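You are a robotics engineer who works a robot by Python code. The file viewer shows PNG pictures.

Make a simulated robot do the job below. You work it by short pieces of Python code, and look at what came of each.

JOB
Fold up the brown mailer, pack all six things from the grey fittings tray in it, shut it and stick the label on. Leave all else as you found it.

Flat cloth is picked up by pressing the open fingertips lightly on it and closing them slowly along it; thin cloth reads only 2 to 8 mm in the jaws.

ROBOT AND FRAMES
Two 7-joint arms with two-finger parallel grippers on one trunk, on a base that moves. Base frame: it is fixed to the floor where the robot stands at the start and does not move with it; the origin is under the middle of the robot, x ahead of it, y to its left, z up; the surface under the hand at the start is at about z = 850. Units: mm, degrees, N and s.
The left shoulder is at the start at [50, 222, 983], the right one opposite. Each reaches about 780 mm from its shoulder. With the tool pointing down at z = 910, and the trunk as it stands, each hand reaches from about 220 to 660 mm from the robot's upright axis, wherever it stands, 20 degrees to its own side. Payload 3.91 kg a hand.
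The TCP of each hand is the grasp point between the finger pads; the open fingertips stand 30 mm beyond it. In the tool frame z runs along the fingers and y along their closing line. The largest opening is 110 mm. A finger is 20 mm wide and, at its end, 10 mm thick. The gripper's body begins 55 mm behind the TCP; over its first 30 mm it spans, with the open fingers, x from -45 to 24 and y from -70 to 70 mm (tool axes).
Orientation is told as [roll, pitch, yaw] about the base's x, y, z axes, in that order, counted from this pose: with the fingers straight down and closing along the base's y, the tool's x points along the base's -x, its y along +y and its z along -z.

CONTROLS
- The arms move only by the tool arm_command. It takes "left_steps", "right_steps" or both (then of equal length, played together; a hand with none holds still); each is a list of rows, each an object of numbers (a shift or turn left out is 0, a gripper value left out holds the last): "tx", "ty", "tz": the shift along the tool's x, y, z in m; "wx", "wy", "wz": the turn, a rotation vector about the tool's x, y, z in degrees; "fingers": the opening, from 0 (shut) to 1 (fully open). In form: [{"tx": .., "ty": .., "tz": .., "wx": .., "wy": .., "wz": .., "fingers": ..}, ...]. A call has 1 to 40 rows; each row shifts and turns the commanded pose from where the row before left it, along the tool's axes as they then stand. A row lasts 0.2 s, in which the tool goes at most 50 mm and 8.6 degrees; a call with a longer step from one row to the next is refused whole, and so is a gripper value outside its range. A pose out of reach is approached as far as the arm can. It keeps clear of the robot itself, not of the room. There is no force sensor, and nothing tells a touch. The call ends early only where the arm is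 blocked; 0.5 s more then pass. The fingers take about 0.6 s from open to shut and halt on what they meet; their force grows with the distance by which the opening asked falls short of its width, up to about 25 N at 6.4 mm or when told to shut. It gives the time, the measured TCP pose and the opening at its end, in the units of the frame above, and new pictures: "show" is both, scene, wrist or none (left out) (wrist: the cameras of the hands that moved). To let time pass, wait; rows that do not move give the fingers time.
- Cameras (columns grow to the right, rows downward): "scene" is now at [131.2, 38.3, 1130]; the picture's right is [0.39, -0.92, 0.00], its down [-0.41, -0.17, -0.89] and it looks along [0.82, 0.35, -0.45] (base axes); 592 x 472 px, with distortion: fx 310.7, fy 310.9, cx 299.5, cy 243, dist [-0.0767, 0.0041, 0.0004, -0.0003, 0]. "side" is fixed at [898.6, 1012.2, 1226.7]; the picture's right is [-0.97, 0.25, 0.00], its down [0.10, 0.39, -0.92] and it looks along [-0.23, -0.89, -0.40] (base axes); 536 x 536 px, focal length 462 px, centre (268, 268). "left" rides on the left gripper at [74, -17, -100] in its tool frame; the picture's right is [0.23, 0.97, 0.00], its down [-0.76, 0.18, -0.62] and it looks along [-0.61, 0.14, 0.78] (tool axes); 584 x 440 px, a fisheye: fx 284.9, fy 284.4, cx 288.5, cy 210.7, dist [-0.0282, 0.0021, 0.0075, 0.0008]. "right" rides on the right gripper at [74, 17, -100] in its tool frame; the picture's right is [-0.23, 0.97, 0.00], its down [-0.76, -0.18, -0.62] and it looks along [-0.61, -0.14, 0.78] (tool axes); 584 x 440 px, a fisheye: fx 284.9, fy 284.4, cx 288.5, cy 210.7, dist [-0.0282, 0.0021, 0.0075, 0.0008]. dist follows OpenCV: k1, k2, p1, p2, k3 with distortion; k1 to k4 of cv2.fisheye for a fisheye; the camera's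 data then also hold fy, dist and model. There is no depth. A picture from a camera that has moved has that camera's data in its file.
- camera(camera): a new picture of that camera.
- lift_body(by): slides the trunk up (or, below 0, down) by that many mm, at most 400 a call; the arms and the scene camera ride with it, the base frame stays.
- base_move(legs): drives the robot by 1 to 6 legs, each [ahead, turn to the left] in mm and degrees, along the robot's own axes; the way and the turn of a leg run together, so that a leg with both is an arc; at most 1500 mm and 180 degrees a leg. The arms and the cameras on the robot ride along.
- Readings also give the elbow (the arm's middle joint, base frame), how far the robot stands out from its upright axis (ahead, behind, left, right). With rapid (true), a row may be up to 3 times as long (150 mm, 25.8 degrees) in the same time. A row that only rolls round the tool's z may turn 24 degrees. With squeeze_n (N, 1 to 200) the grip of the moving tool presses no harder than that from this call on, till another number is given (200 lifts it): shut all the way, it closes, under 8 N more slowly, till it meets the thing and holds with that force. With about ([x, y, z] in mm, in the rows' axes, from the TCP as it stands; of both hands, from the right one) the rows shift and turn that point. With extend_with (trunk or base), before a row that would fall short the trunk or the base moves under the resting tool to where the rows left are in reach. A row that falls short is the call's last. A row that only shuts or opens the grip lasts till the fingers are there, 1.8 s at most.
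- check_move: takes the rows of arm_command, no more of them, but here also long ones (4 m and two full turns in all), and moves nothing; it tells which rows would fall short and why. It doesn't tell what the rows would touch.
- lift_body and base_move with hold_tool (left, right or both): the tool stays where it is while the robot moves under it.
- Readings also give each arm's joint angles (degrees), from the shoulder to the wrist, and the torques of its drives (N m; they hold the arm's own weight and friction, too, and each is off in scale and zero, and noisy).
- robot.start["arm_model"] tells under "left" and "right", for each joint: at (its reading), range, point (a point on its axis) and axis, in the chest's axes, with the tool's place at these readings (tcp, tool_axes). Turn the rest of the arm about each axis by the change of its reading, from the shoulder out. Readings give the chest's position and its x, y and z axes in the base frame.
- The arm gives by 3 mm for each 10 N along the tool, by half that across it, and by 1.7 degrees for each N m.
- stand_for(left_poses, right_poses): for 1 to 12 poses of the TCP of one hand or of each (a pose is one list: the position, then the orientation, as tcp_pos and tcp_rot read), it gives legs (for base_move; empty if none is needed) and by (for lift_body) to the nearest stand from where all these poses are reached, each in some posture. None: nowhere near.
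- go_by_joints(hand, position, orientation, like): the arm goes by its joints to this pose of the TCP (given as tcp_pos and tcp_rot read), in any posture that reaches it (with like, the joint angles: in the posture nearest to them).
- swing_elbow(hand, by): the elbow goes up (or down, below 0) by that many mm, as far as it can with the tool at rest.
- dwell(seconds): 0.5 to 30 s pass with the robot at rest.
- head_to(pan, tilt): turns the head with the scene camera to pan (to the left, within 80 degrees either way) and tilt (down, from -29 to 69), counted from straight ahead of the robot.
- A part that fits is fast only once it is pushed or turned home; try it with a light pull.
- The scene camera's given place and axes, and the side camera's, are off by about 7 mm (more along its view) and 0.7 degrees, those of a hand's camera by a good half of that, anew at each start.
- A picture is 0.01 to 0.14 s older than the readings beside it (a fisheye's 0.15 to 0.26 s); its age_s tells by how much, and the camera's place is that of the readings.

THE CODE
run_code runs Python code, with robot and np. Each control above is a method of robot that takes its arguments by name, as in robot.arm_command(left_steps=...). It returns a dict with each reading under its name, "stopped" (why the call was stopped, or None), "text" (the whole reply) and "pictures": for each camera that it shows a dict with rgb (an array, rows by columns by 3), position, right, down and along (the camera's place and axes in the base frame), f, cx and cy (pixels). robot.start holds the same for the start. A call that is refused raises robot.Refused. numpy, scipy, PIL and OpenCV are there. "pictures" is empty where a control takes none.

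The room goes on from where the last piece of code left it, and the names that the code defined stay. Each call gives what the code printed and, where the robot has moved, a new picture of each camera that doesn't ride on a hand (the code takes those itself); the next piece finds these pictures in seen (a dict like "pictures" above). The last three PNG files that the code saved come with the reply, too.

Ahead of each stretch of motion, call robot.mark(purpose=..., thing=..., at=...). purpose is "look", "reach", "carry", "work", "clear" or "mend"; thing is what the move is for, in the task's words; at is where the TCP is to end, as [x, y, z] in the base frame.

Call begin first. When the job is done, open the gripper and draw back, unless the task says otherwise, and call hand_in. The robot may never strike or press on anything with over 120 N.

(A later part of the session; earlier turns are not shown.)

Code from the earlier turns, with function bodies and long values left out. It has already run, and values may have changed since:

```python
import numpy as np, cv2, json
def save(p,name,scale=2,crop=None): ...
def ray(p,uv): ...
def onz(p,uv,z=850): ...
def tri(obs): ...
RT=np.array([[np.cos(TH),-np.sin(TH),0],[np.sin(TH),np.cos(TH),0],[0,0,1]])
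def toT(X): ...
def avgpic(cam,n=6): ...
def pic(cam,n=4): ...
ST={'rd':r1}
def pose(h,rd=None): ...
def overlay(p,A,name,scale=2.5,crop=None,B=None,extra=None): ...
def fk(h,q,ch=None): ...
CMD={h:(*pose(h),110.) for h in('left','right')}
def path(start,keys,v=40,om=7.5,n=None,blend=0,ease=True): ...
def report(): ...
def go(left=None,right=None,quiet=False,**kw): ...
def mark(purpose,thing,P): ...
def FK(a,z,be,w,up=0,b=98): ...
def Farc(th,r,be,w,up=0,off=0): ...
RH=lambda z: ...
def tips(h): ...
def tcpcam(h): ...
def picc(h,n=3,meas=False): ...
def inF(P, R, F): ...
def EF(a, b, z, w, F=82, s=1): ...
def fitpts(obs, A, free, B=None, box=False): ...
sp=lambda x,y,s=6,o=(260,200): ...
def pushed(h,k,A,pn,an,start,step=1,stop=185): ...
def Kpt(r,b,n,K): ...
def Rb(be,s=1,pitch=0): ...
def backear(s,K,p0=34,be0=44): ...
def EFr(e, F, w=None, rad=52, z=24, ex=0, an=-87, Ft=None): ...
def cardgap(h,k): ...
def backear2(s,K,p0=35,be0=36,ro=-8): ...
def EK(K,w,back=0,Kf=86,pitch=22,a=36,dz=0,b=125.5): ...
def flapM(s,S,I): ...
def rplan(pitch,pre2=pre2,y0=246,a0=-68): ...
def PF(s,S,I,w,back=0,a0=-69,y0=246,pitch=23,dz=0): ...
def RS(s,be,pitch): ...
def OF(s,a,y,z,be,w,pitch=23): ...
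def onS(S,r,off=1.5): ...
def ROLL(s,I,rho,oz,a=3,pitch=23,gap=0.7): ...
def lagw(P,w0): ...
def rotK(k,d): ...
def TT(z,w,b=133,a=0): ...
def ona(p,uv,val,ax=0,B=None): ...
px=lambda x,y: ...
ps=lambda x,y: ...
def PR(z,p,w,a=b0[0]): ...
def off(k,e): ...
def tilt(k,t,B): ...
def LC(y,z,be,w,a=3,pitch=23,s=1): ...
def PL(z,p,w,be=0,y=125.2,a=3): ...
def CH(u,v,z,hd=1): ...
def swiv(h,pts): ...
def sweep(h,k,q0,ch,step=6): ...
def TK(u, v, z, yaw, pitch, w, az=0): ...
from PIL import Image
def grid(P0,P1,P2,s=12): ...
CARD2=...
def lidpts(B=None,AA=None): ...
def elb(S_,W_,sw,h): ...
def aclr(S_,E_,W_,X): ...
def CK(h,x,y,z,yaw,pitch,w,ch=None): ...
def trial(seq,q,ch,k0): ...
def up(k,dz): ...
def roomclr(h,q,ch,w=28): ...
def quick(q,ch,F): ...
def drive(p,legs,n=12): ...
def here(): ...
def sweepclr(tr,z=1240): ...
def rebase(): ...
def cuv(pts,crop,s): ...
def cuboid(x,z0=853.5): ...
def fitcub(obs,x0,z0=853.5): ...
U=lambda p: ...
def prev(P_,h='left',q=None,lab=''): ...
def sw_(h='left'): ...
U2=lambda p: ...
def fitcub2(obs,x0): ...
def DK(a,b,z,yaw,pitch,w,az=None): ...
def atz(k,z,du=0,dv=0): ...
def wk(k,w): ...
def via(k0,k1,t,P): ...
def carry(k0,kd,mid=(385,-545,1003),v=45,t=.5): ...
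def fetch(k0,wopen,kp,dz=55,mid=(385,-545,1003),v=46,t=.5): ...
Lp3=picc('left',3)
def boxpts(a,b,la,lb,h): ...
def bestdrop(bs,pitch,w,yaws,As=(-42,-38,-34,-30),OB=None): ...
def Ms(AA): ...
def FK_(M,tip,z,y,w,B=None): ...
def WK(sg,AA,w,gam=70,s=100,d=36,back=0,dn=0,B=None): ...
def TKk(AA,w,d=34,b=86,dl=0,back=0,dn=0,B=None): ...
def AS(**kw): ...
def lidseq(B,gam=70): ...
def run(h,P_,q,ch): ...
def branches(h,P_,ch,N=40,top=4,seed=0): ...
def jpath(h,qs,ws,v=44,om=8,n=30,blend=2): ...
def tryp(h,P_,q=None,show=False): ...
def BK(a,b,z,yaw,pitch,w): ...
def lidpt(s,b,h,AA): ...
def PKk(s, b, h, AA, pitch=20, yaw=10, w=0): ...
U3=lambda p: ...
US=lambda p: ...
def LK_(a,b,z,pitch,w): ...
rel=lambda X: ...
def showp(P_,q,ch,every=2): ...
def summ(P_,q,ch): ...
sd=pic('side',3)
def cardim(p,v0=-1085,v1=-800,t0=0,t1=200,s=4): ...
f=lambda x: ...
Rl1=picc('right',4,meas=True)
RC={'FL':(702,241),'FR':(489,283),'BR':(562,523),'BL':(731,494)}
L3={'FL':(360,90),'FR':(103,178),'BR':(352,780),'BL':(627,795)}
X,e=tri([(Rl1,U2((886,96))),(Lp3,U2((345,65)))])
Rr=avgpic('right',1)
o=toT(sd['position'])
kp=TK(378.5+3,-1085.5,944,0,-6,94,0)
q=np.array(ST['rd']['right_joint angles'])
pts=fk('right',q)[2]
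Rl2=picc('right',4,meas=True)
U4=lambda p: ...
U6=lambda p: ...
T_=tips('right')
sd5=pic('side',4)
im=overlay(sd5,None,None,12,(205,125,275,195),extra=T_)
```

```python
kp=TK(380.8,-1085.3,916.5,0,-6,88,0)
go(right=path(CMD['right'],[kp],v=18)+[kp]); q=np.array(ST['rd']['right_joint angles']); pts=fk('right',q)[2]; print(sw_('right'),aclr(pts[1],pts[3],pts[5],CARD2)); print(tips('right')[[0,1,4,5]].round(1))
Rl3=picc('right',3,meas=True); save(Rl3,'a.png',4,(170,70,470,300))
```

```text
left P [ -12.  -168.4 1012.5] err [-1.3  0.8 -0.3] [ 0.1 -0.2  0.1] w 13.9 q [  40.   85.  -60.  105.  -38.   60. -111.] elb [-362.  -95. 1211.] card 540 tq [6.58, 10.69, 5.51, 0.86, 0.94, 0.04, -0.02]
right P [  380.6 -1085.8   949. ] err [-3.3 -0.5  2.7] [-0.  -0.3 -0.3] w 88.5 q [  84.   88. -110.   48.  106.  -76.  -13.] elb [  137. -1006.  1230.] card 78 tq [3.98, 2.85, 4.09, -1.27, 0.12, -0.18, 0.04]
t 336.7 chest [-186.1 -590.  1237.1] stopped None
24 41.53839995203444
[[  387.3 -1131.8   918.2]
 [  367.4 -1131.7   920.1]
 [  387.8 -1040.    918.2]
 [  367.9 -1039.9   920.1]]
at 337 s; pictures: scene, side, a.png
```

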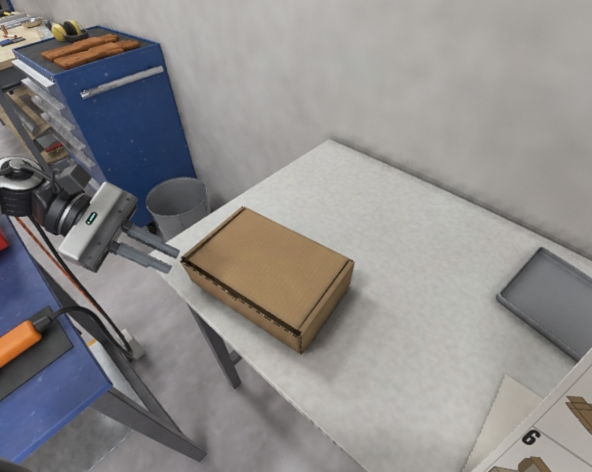

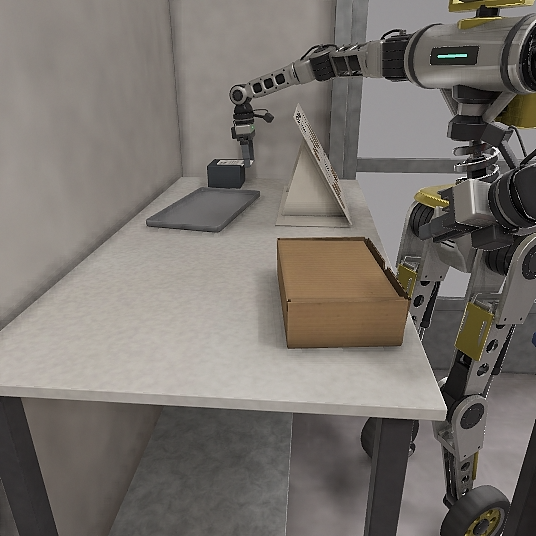

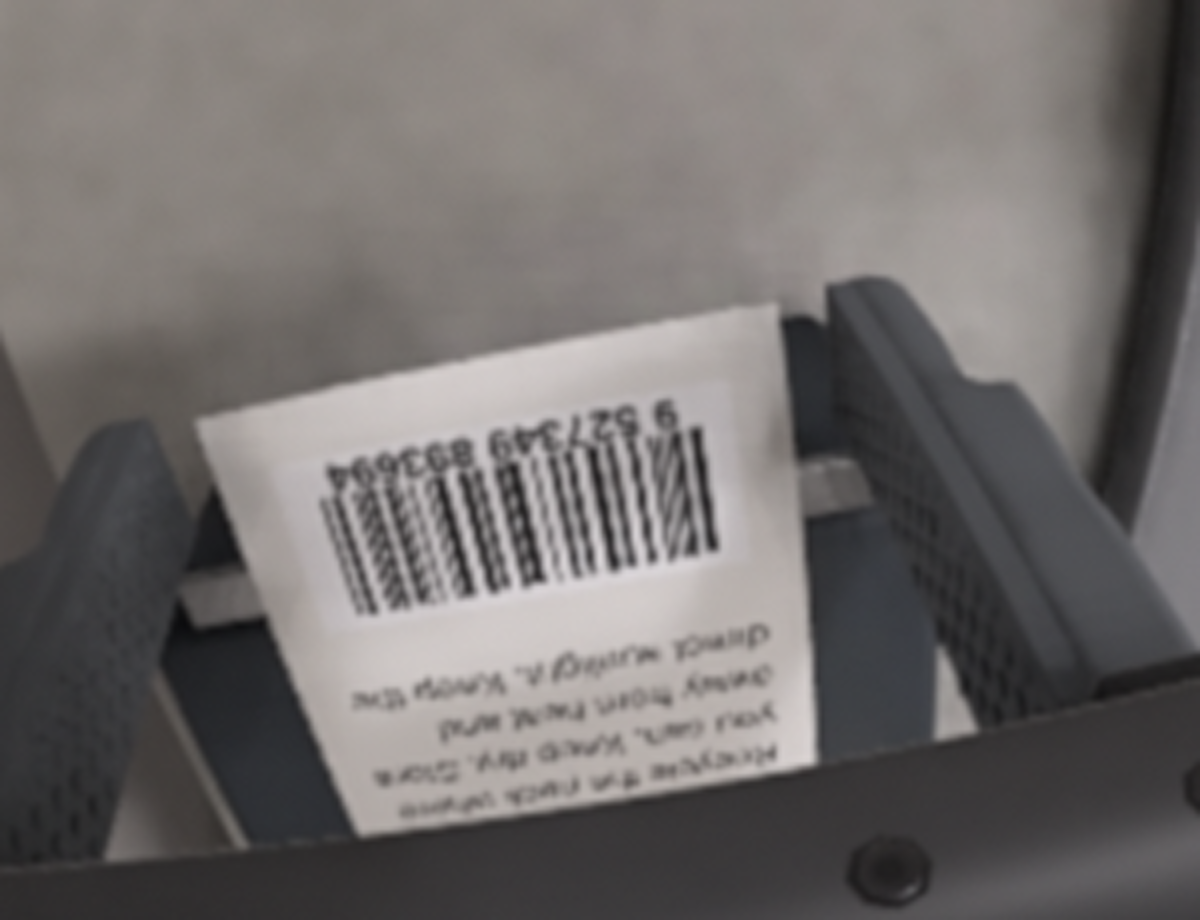

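```python
for z in(922,925,928):
    c=toT(onz(Rl3,U4([(780,303),(195,418)]),z)); b=toT(onz(Rl2,U4([(737,241),(229,347)]),z)); a=toT(onz(Rl1,U6([(787,91),(143,220)]),z))
    print(z,[np.linalg.norm(x[0]-x[1]).round(2) for x in(a,b,c)],c[:,:2].round(1).tolist())
go(right=[wk(kp,72.5),wk(kp,72.5)],squeeze_n=8)
Rl4=picc('right',3,meas=True); save(Rl4,'a.png',4,(170,70,470,300))
```

```text
922 [np.float64(77.92), np.float64(78.28), np.float64(77.32)] [[368.5, -1046.5], [368.3, -1123.8]]
925 [np.float64(76.72), np.float64(76.81), np.float64(75.58)] [[367.3, -1047.0], [367.2, -1122.6]]
928 [np.float64(75.51), np.float64(75.34), np.float64(73.84)] [[366.1, -1047.6], [366.0, -1121.4]]
left P [ -12.1 -168.4 1012.5] err [-1.4  0.8 -0.3] [ 0.1 -0.2  0.1] w 13.9 q [  40.   85.  -60.  105.  -38.   60. -111.] elb [-362.  -95. 1211.] card 540 tq [6.48, 10.62, 5.7, 1.03, 0.95, 0.03, -0.02]
right P [  380.4 -1086.    949. ] err [-3.5 -0.7  2.7] [-0.  -0.3 -0.3] w 75.7 q [  84.   88. -110.   48.  106.  -76.  -13.] elb [  137. -1006.  1230.] card 78 tq [4.41, 2.3, 4.09, -1.56, 0.08, -0.24, 0.08]
t 338.0 chest [-186.1 -590.  1237.1] stopped None
at 338 s; pictures: scene, side, a.png
```

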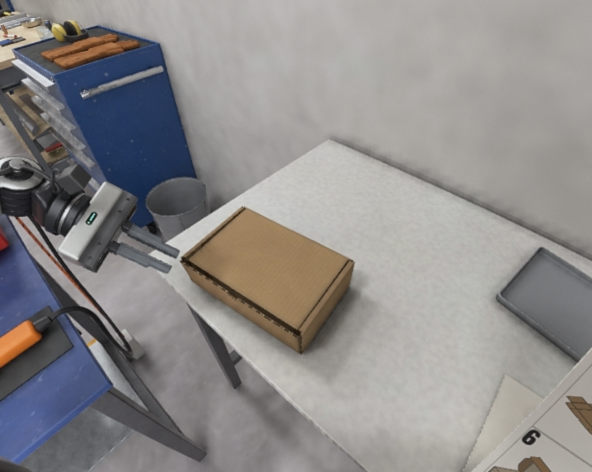

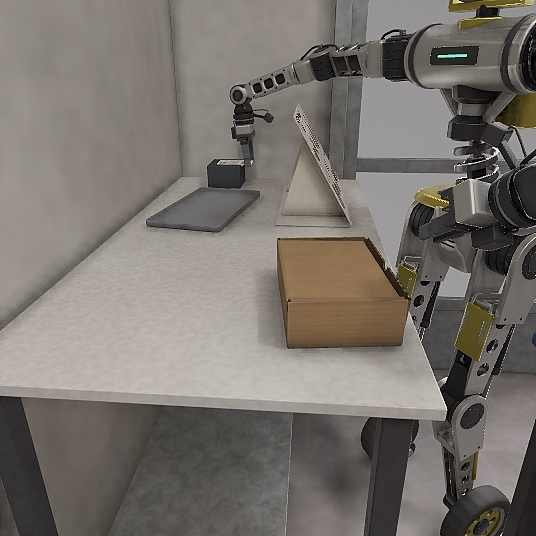

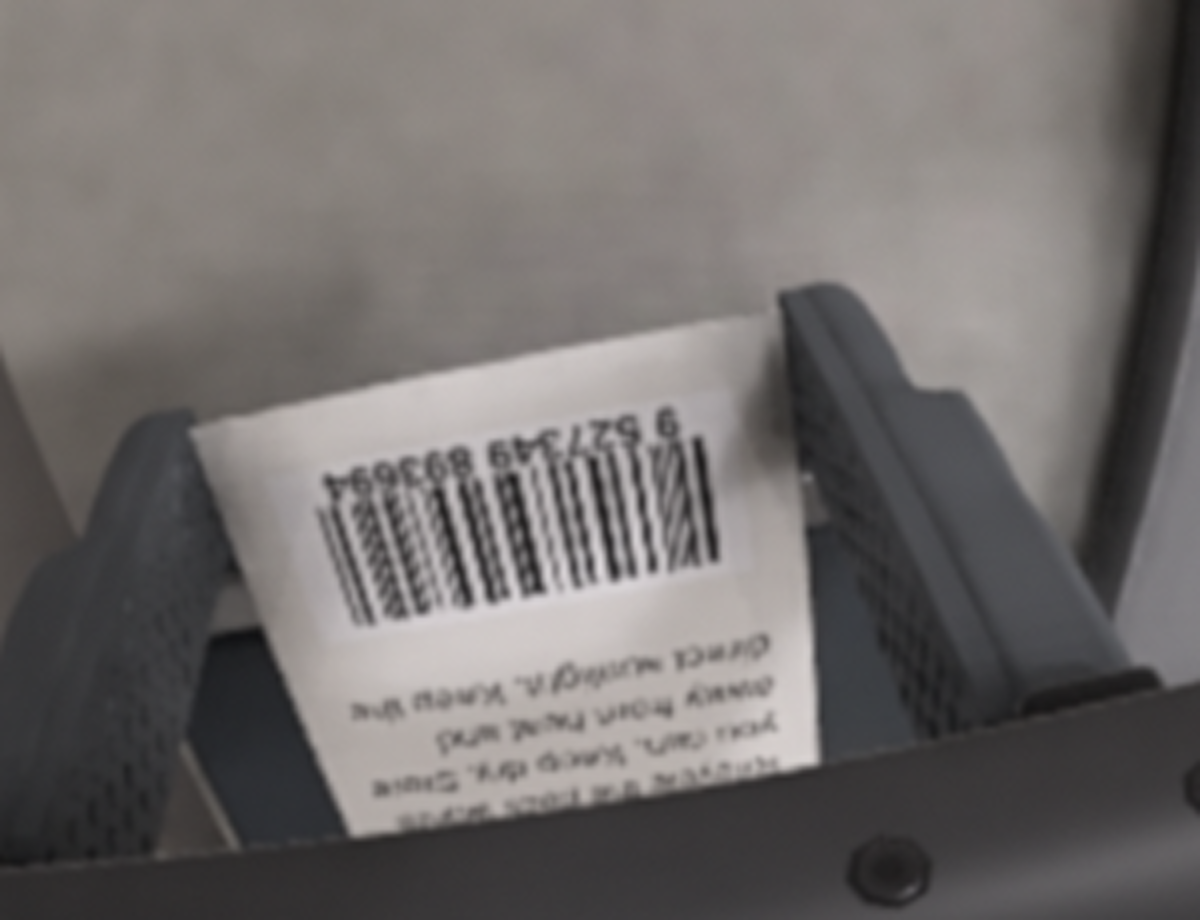

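```python
kk=CMD['right']; mk=lambda du,dz:(kk[0]+np.array([du,0,dz]),kk[1],kk[2])
P_=[mk(-1,2),mk(-3,6),mk(-5,12),mk(-7,20),mk(-8,28)]
mark('work','label, peeled off its dispenser',P_[-1][0]); go(right=P_+[P_[-1]])
Rl5=picc('right',3,meas=True); save(Rl5,'a.png',4,(170,70,470,300)); sd6=pic('side',4); save(sd6,'b.png',12,(200,125,275,195))
```

```text
left P [ -12.  -168.4 1012.5] err [-1.3  0.8 -0.3] [ 0.1 -0.2  0.1] w 13.9 q [  40.   85.  -60.  105.  -38.   60. -111.] elb [-362.  -95. 1211.] card 540 tq [6.65, 10.73, 5.49, 1.11, 0.94, 0.05, -0.01]
right P [  373.2 -1087.2   976.7] err [-2.7 -1.9  2.4] [-0.1 -0.5 -0.3] w 72.2 q [  87.   93. -105.   54.  100.  -82.  -10.] elb [  119. -1017.  1231.] card 87 tq [3.97, 1.7, 4.83, -0.86, 0.07, -0.29, 0.05]
t 339.5 chest [-186.1 -590.  1237.1] stopped None
at 340 s; pictures: scene, side, a.png, b.png
```

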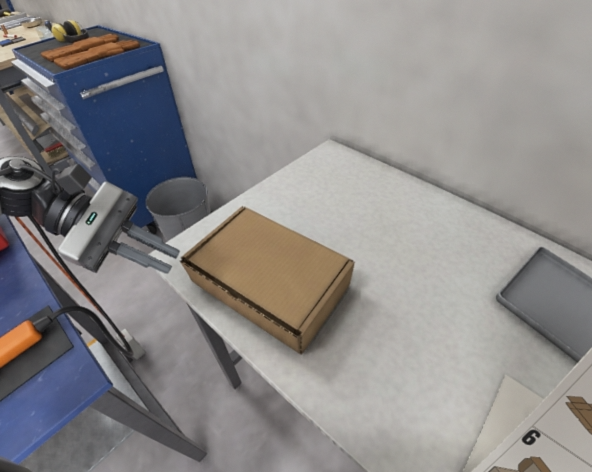

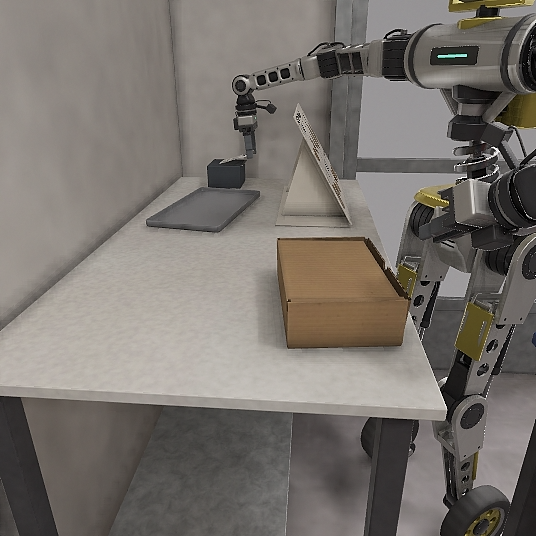

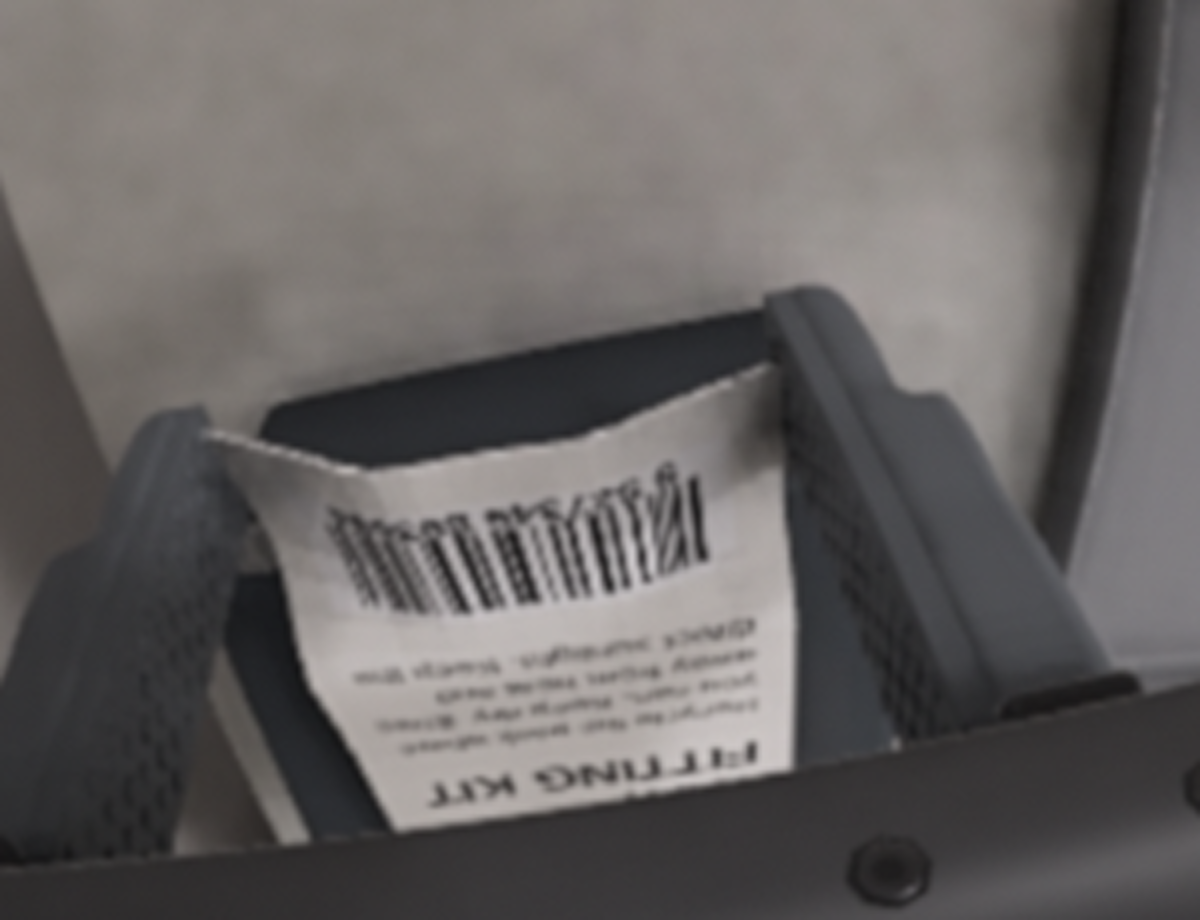

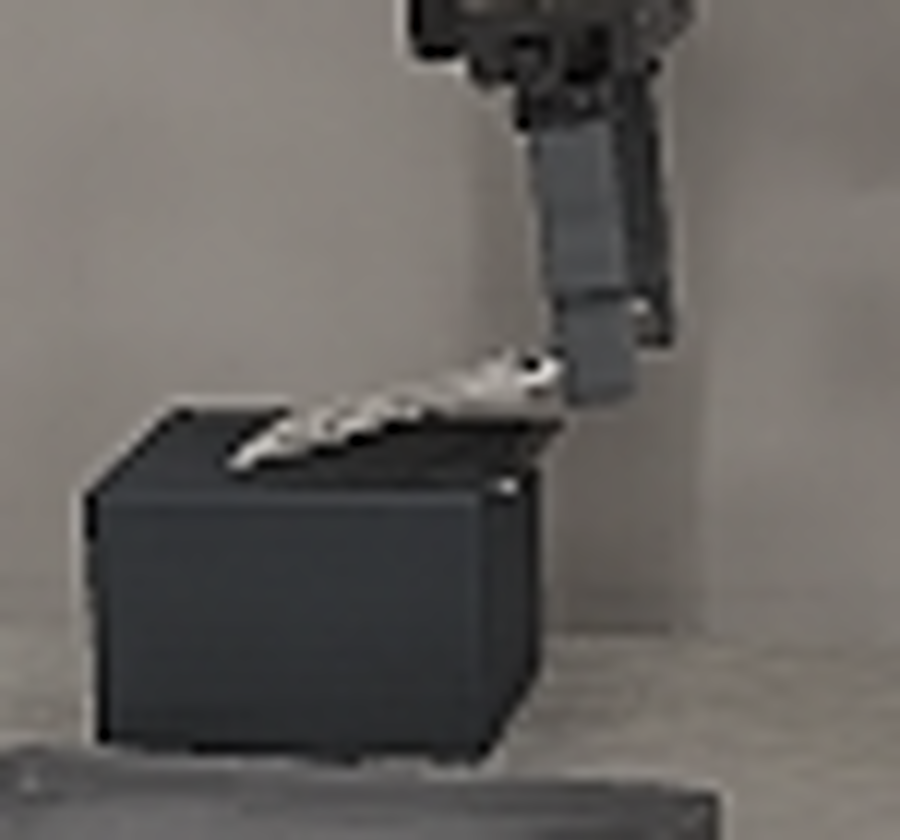

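```python
P_=[mk(-8,33),mk(-7,40),mk(-6,45)]
go(right=P_+[P_[-1]])
Rl6=picc('right',3,meas=True); save(Rl6,'a.png',4,(170,70,470,300)); sd6=pic('side',4); save(sd6,'b.png',12,(200,125,275,195))
```

```text
left P [ -12.1 -168.3 1012.5] err [-1.5  0.9 -0.3] [ 0.1 -0.2  0.1] w 13.9 q [  40.   85.  -60.  105.  -38.   60. -111.] elb [-362.  -95. 1211.] card 540 tq [6.48, 10.64, 5.61, 1.14, 0.94, 0.05, -0.01]
right P [  373.1 -1086.9   993.6] err [-4.8 -1.6  2.3] [-0.1 -0.5 -0.3] w 72.2 q [  89.   93. -102.   54.   97.  -85.  -10.] elb [  117. -1020.  1234.] card 94 tq [3.91, 1.53, 5.15, -0.31, -0.02, -0.35, 0.11]
t 340.5 chest [-186.1 -590.  1237.1] stopped None
at 341 s; pictures: scene, side, a.png, b.png
```

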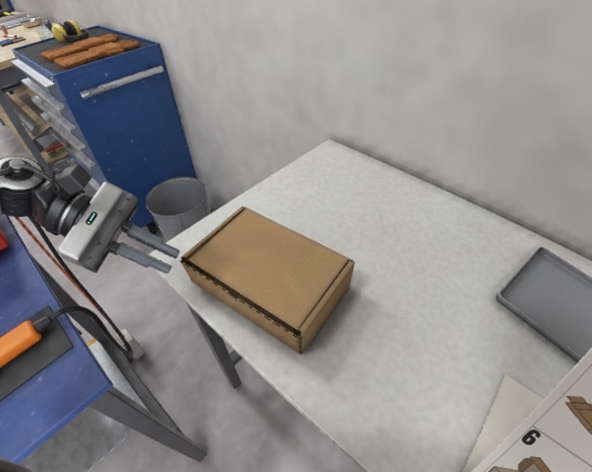

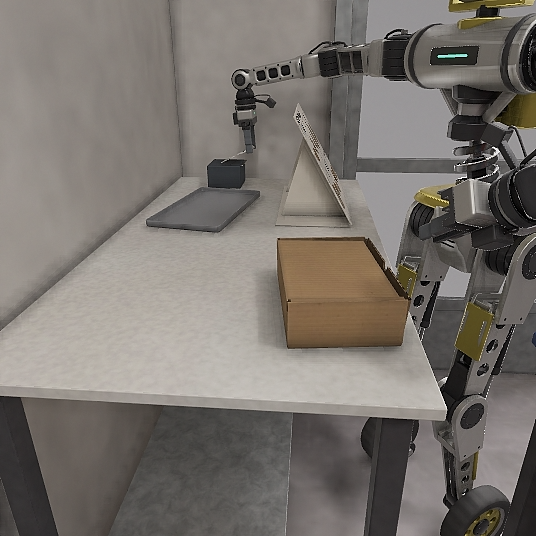

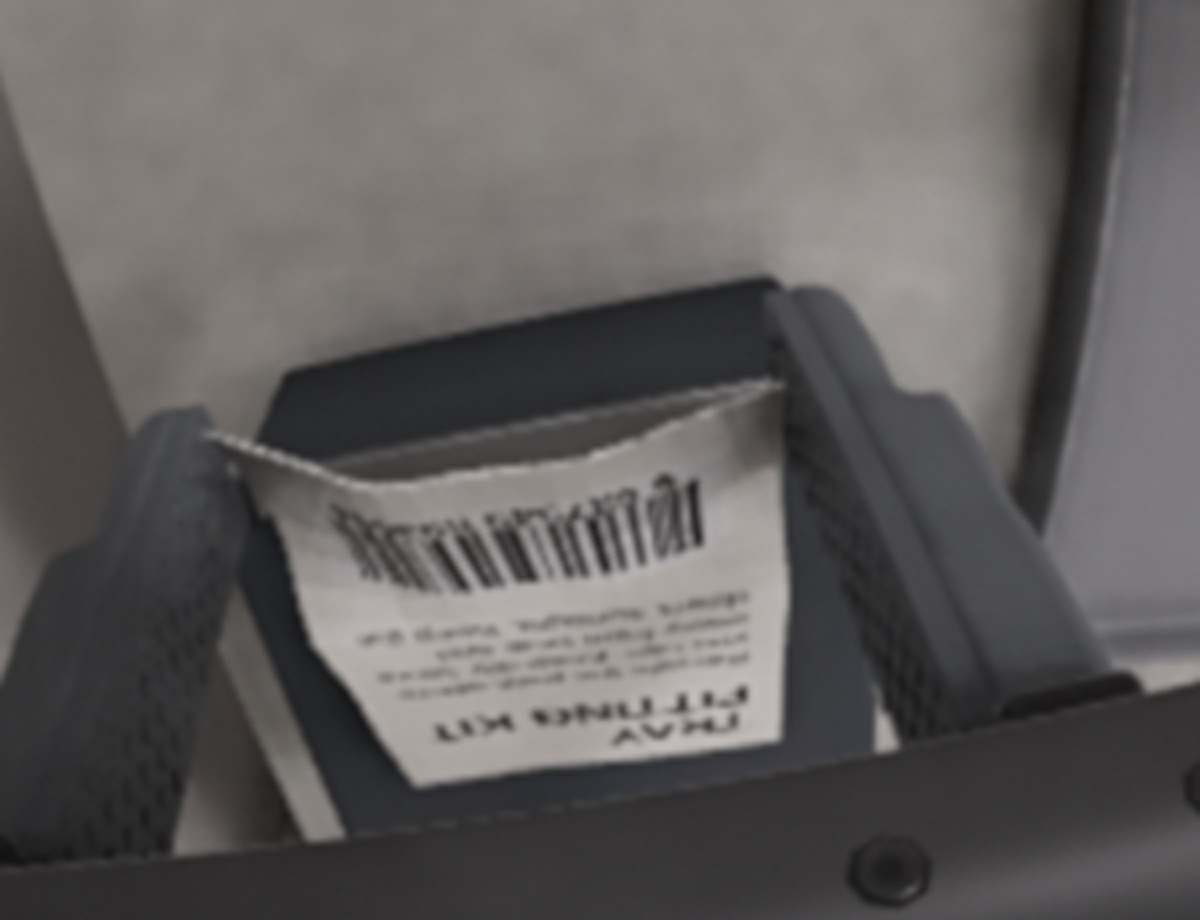

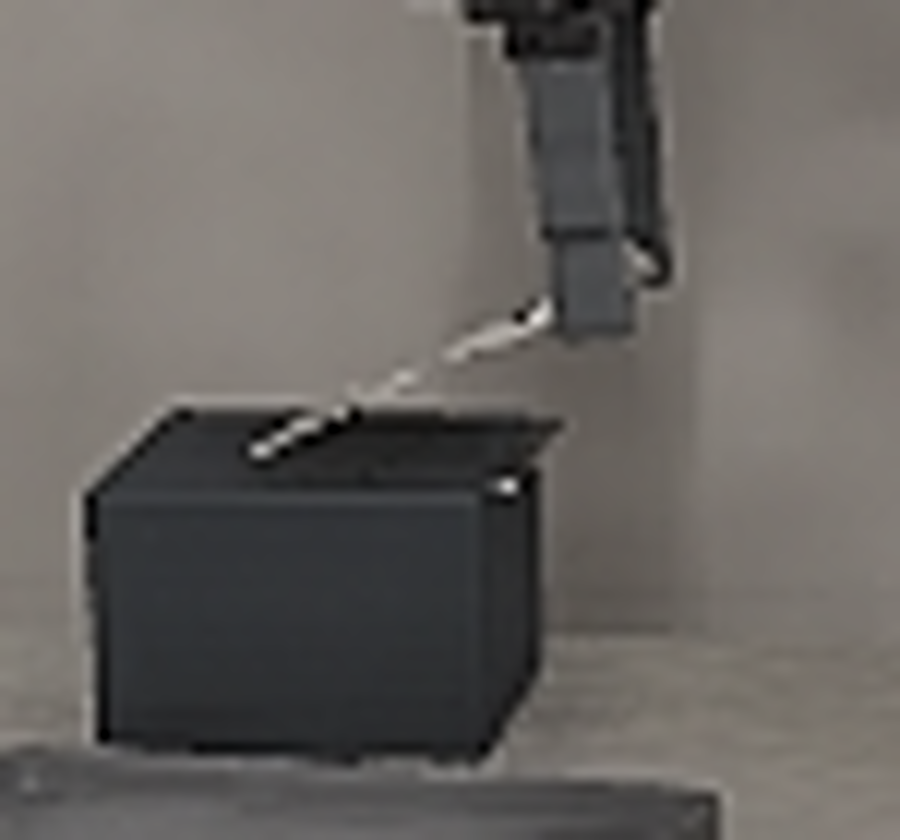

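```python
US2=lambda p:cuv(p,(200,125),12)
print('far width/pos for heights')
for z in(925,928,931,934,938):
    c=toT(onz(Rl6,U4([(782,740),(417,786)]),z)); print(z,np.linalg.norm(c[0]-c[1]).round(1),c.round(1).tolist())
X,e=tri([(Rl6,U4((782,740))),(sd6,US2((250,458)))]); print(toT(X).round(1),e)
o=toT(sd6['position'])
for uv in[(203,470),(230,467),(250,458)]:
    r=ray(sd6,US2(uv))[0]@RT; print((o+r*(-1048-o[1])/r[1]).round(1))
# corners on the pads
P,R=pose('right')
for uv,s in[((207,431),-1),((783,384),1)]:
    r=ray(Rl6,U4(uv))[0]@RT; o_=toT(Rl6['position']); rl=R.T@r; ol=R.T@(o_-P); t=(s*36.5-ol[1])/rl[1]; print('corner in tool frame',(ol+t*rl).round(1))
for uv,s in[((192,428),-1),((780,312),1)]:
    r=ray(Rl4,U4(uv))[0]@RT; rl=R.T@r; t=(s*38-ol[1])/rl[1]; print('before',(ol+t*rl).round(1))
save(Rl6,'a.png',12,(205,160,275,245)); save(Rl6,'b.png',12,(330,135,400,225))
```

```text
far width/pos for heights
925 78.0 [[474.0, -1047.2, 925.0], [470.2, -1125.1, 925.0]]
928 76.7 [[471.1, -1047.6, 928.0], [467.4, -1124.2, 928.0]]
931 75.3 [[468.2, -1048.0, 931.0], [464.6, -1123.3, 931.0]]
934 74.0 [[465.4, -1048.5, 934.0], [461.8, -1122.4, 934.0]]
938 72.2 [[461.6, -1049.0, 938.0], [458.1, -1121.1, 938.0]]
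[  467.5 -1047.8   927.4] [array([-0.6, -3.6]), array([-0.7, -0.7])]
[  478.5 -1048.    921.8]
[  471.  -1048.    922.7]
[  465.3 -1048.    925.3]
corner in tool frame [  7.8 -36.5  26.5]
corner in tool frame [ 4.9 36.5 16.3]
before [  9.3 -38.   26.6]
before [12.5 38.  21. ]
at 341 s; pictures: a.png, b.png
```

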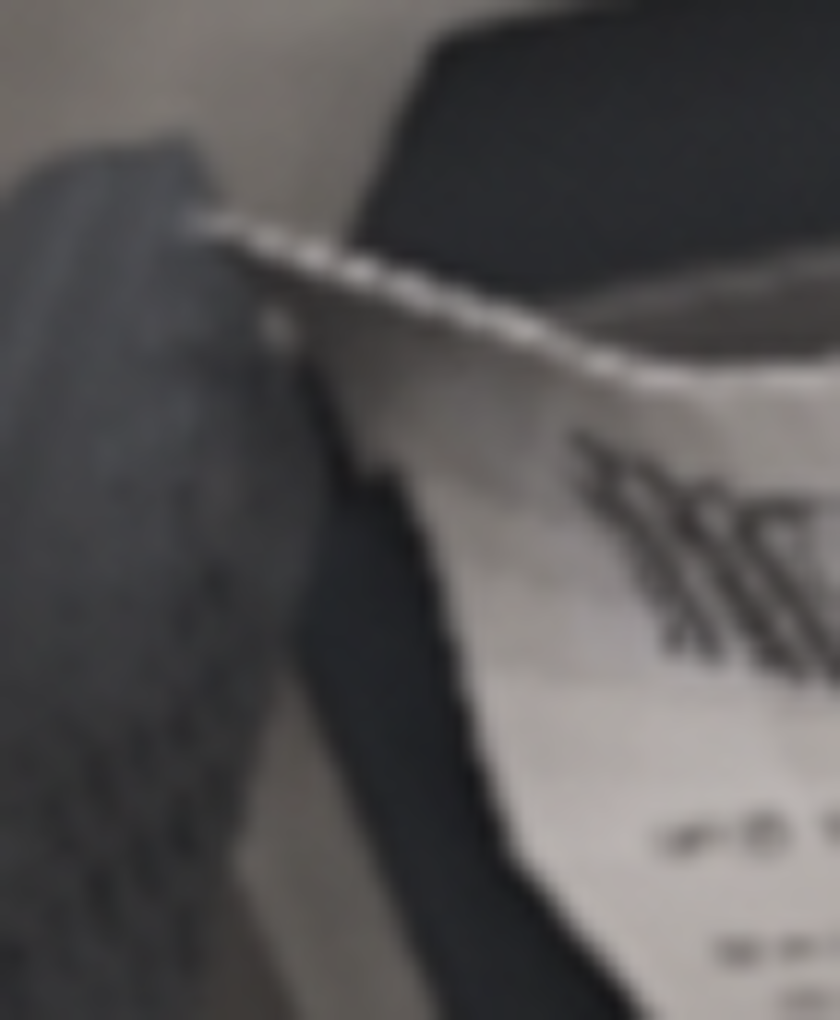

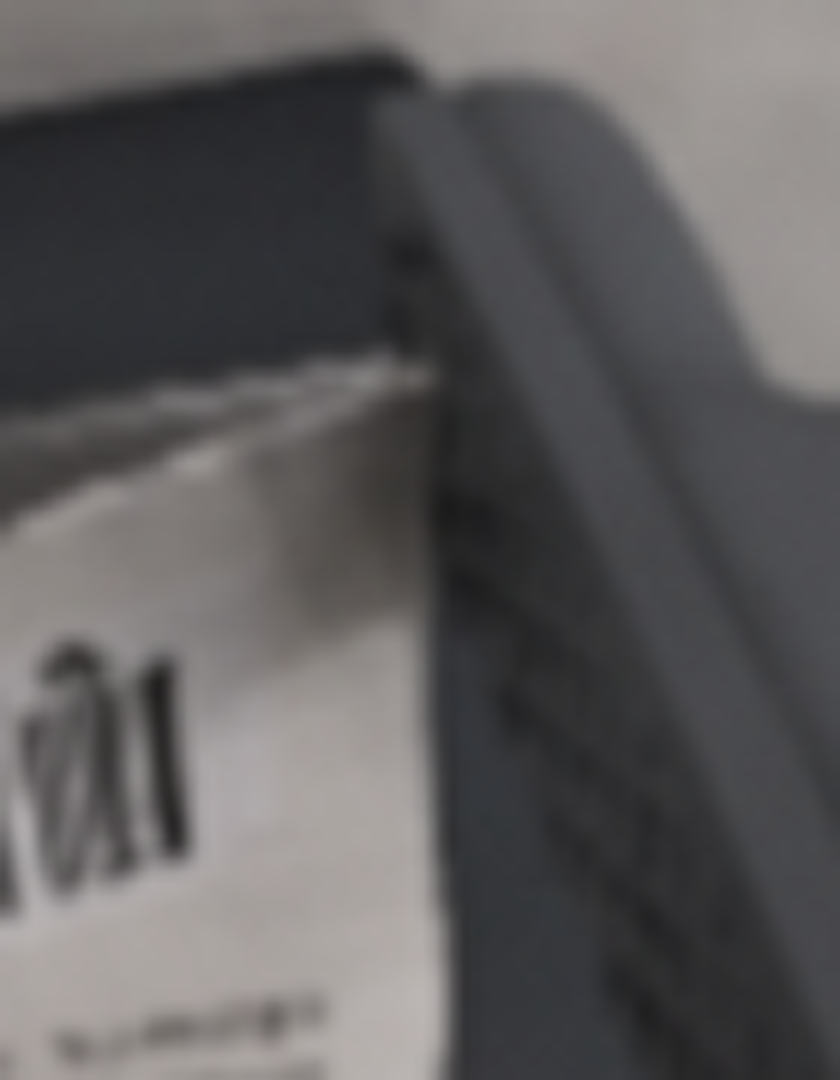

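```python
pr=picc('right',4,meas=True); save(pr,'a.png',2)
ps=pic('side',4); save(ps,'b.png',2)
pc=pic('scene',4); save(pc,'c.png',2)
report()
```

```text
left P [ -12.1 -168.3 1012.5] err [-1.5  0.9 -0.3] [ 0.1 -0.2  0.1] w 13.9 q [  40.   85.  -60.  105.  -38.   60. -111.] elb [-362.  -95. 1211.] card 540 tq [6.48, 10.64, 5.61, 1.14, 0.94, 0.05, -0.01]
right P [  373.1 -1086.9   993.6] err [-4.8 -1.6  2.3] [-0.1 -0.5 -0.3] w 72.2 q [  89.   93. -102.   54.   97.  -85.  -10.] elb [  117. -1020.  1234.] card 94 tq [3.91, 1.53, 5.15, -0.31, -0.02, -0.35, 0.11]
t 340.5 chest [-186.1 -590.  1237.1] stopped None
at 341 s; pictures: a.png, b.png, c.png
```

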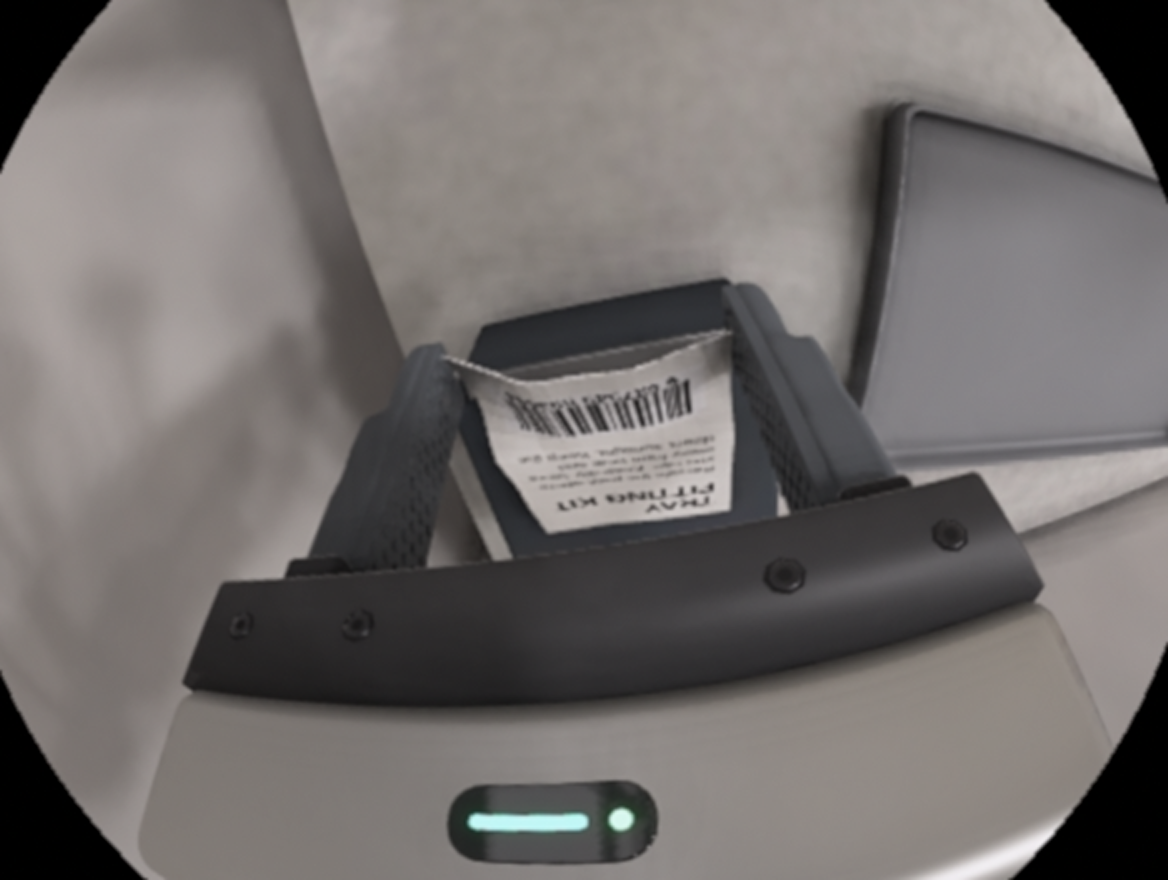

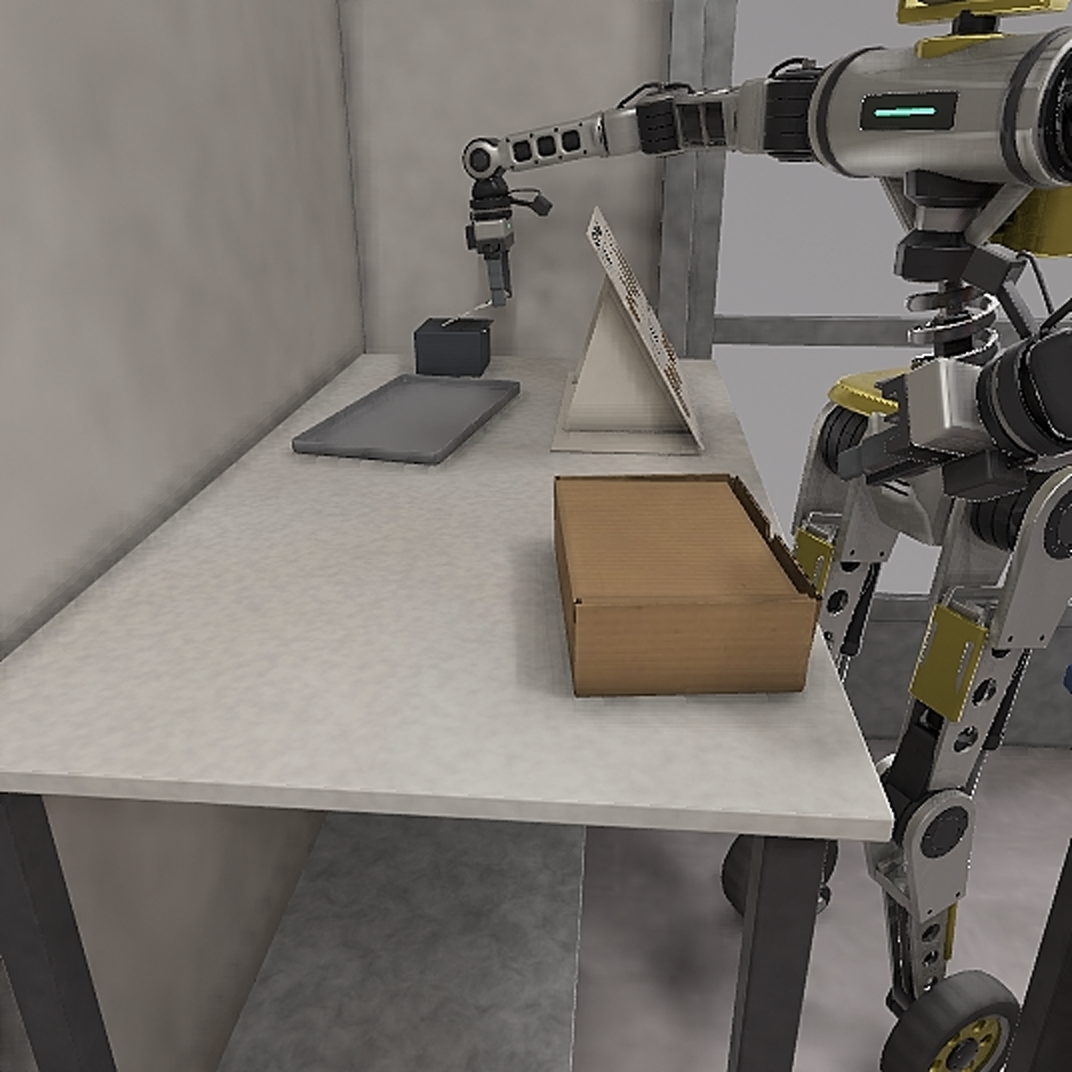

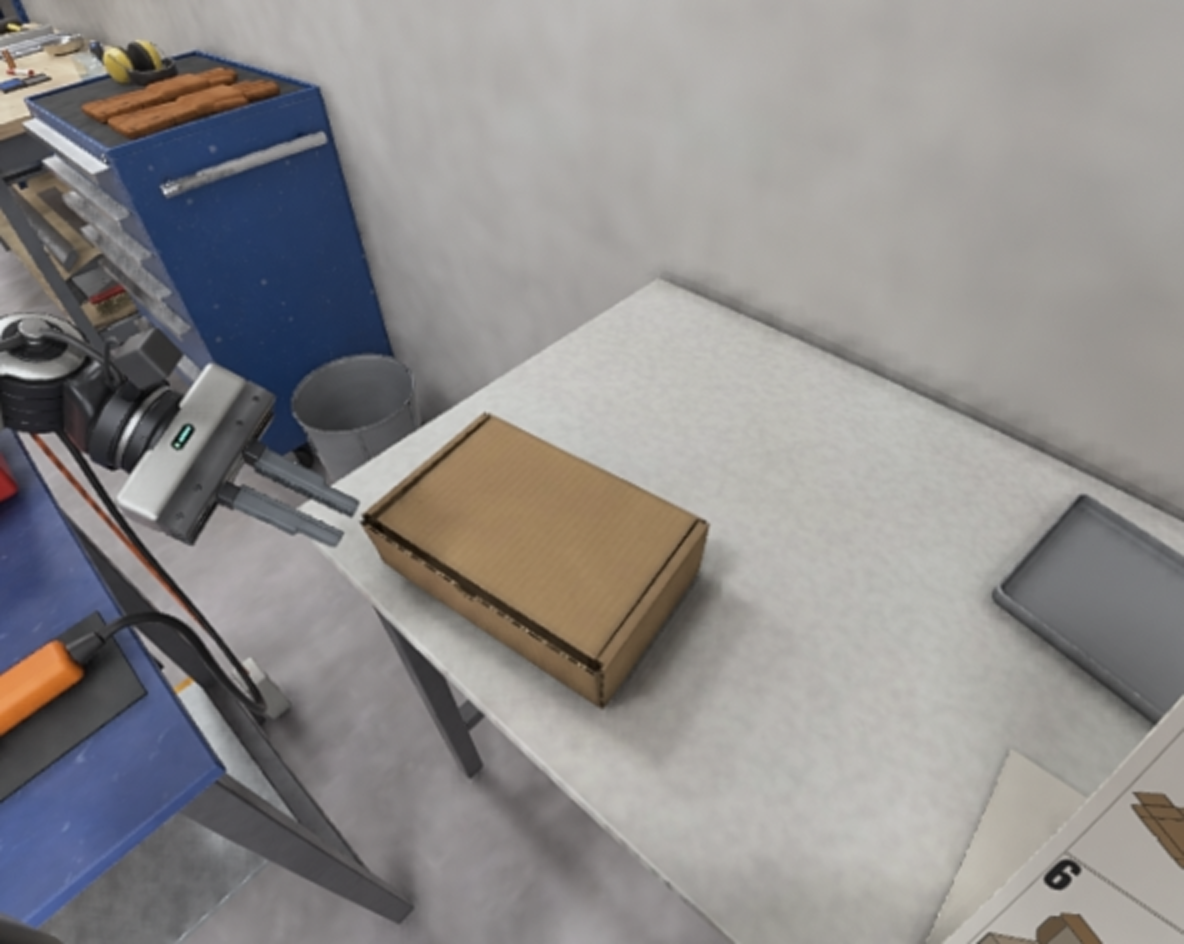

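```python
k1=mk(0,78); k1=(k1[0],k1[1],72.5)
print(k1[0], CMD['right'][0])
P_=path(CMD['right'],[k1],v=8)
print(len(P_)); print(summ(P_,ST['rd']['right_joint angles'],None)[1])
mark('carry','label',k1[0])
go(right=P_+[P_[-1]])
pr2=picc('right',4,meas=True); save(pr2,'a.png',3,(150,100,450,330))
ps2=pic('side',4); save(ps2,'b.png',8,(190,100,290,200))
```

```text
[  383.9 -1085.3  1024.3] [  377.9 -1085.3   991.3]
6
arm 60 e0 marg24 st2 sw5 [ 91.  91. -97.  51.  93. -91. -11.]
left P [ -12.1 -168.3 1012.5] err [-1.5  0.9 -0.3] [ 0.1 -0.2  0.1] w 13.9 q [  40.   85.  -60.  105.  -38.   60. -111.] elb [-362.  -95. 1211.] card 540 tq [6.53, 10.73, 5.5, 0.98, 0.96, 0.03, -0.04]
right P [  380.1 -1085.6  1026. ] err [-3.9 -0.3  1.7] [-0.1 -0.5 -0.3] w 72.2 q [ 91.  93. -96.  53.  92. -91. -10.] elb [  121. -1017.  1234.] card 108 tq [4.39, 0.81, 5.16, -0.06, -0.04, -0.31, 0.02]
t 342.0 chest [-186.1 -590.  1237.1] stopped None
at 342 s; pictures: scene, side, a.png, b.png
```

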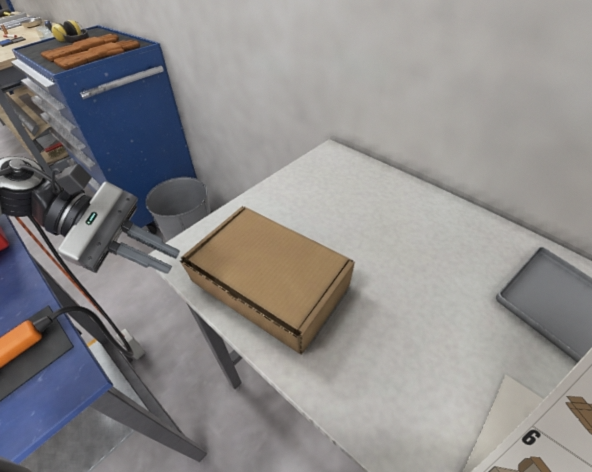

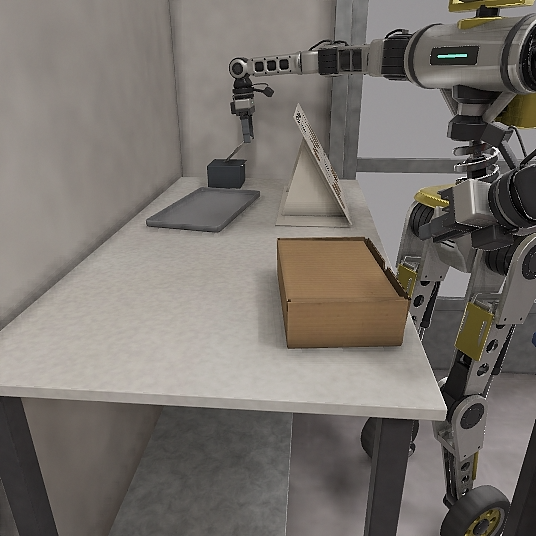

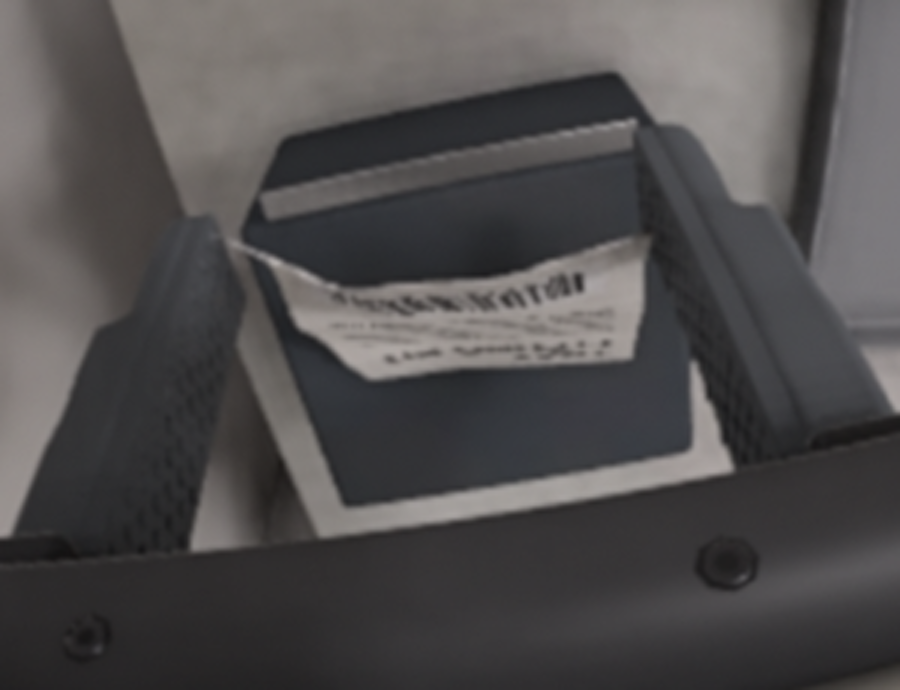

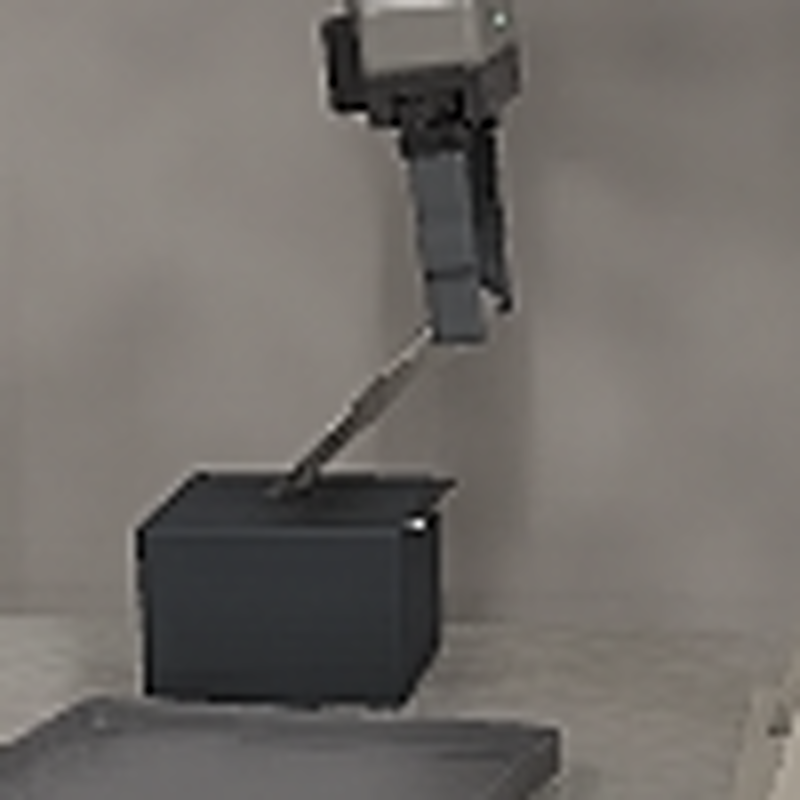

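```python
pa=picc('right',8,meas=True)
rd=robot.dwell(seconds=4); ST['rd']=rd
pb=picc('right',8,meas=True)
def cr(p,c,s=10): 
    return cv2.resize(p['rgb'][c[1]:c[3],c[0]:c[2]],None,fx=s,fy=s,interpolation=cv2.INTER_CUBIC)
c1=(200,155,260,215); c2=(335,135,395,195)
im=np.vstack([np.hstack([cr(p,c1,7),cr(p,c2,7)]) for p in (pr,pr2,pb)])
Image.fromarray(im).save('a.png')
print(rd['clock'], rd['right_grip_width'])
```

```text
346.0 71.8
at 346 s; pictures: scene, side, a.png
```

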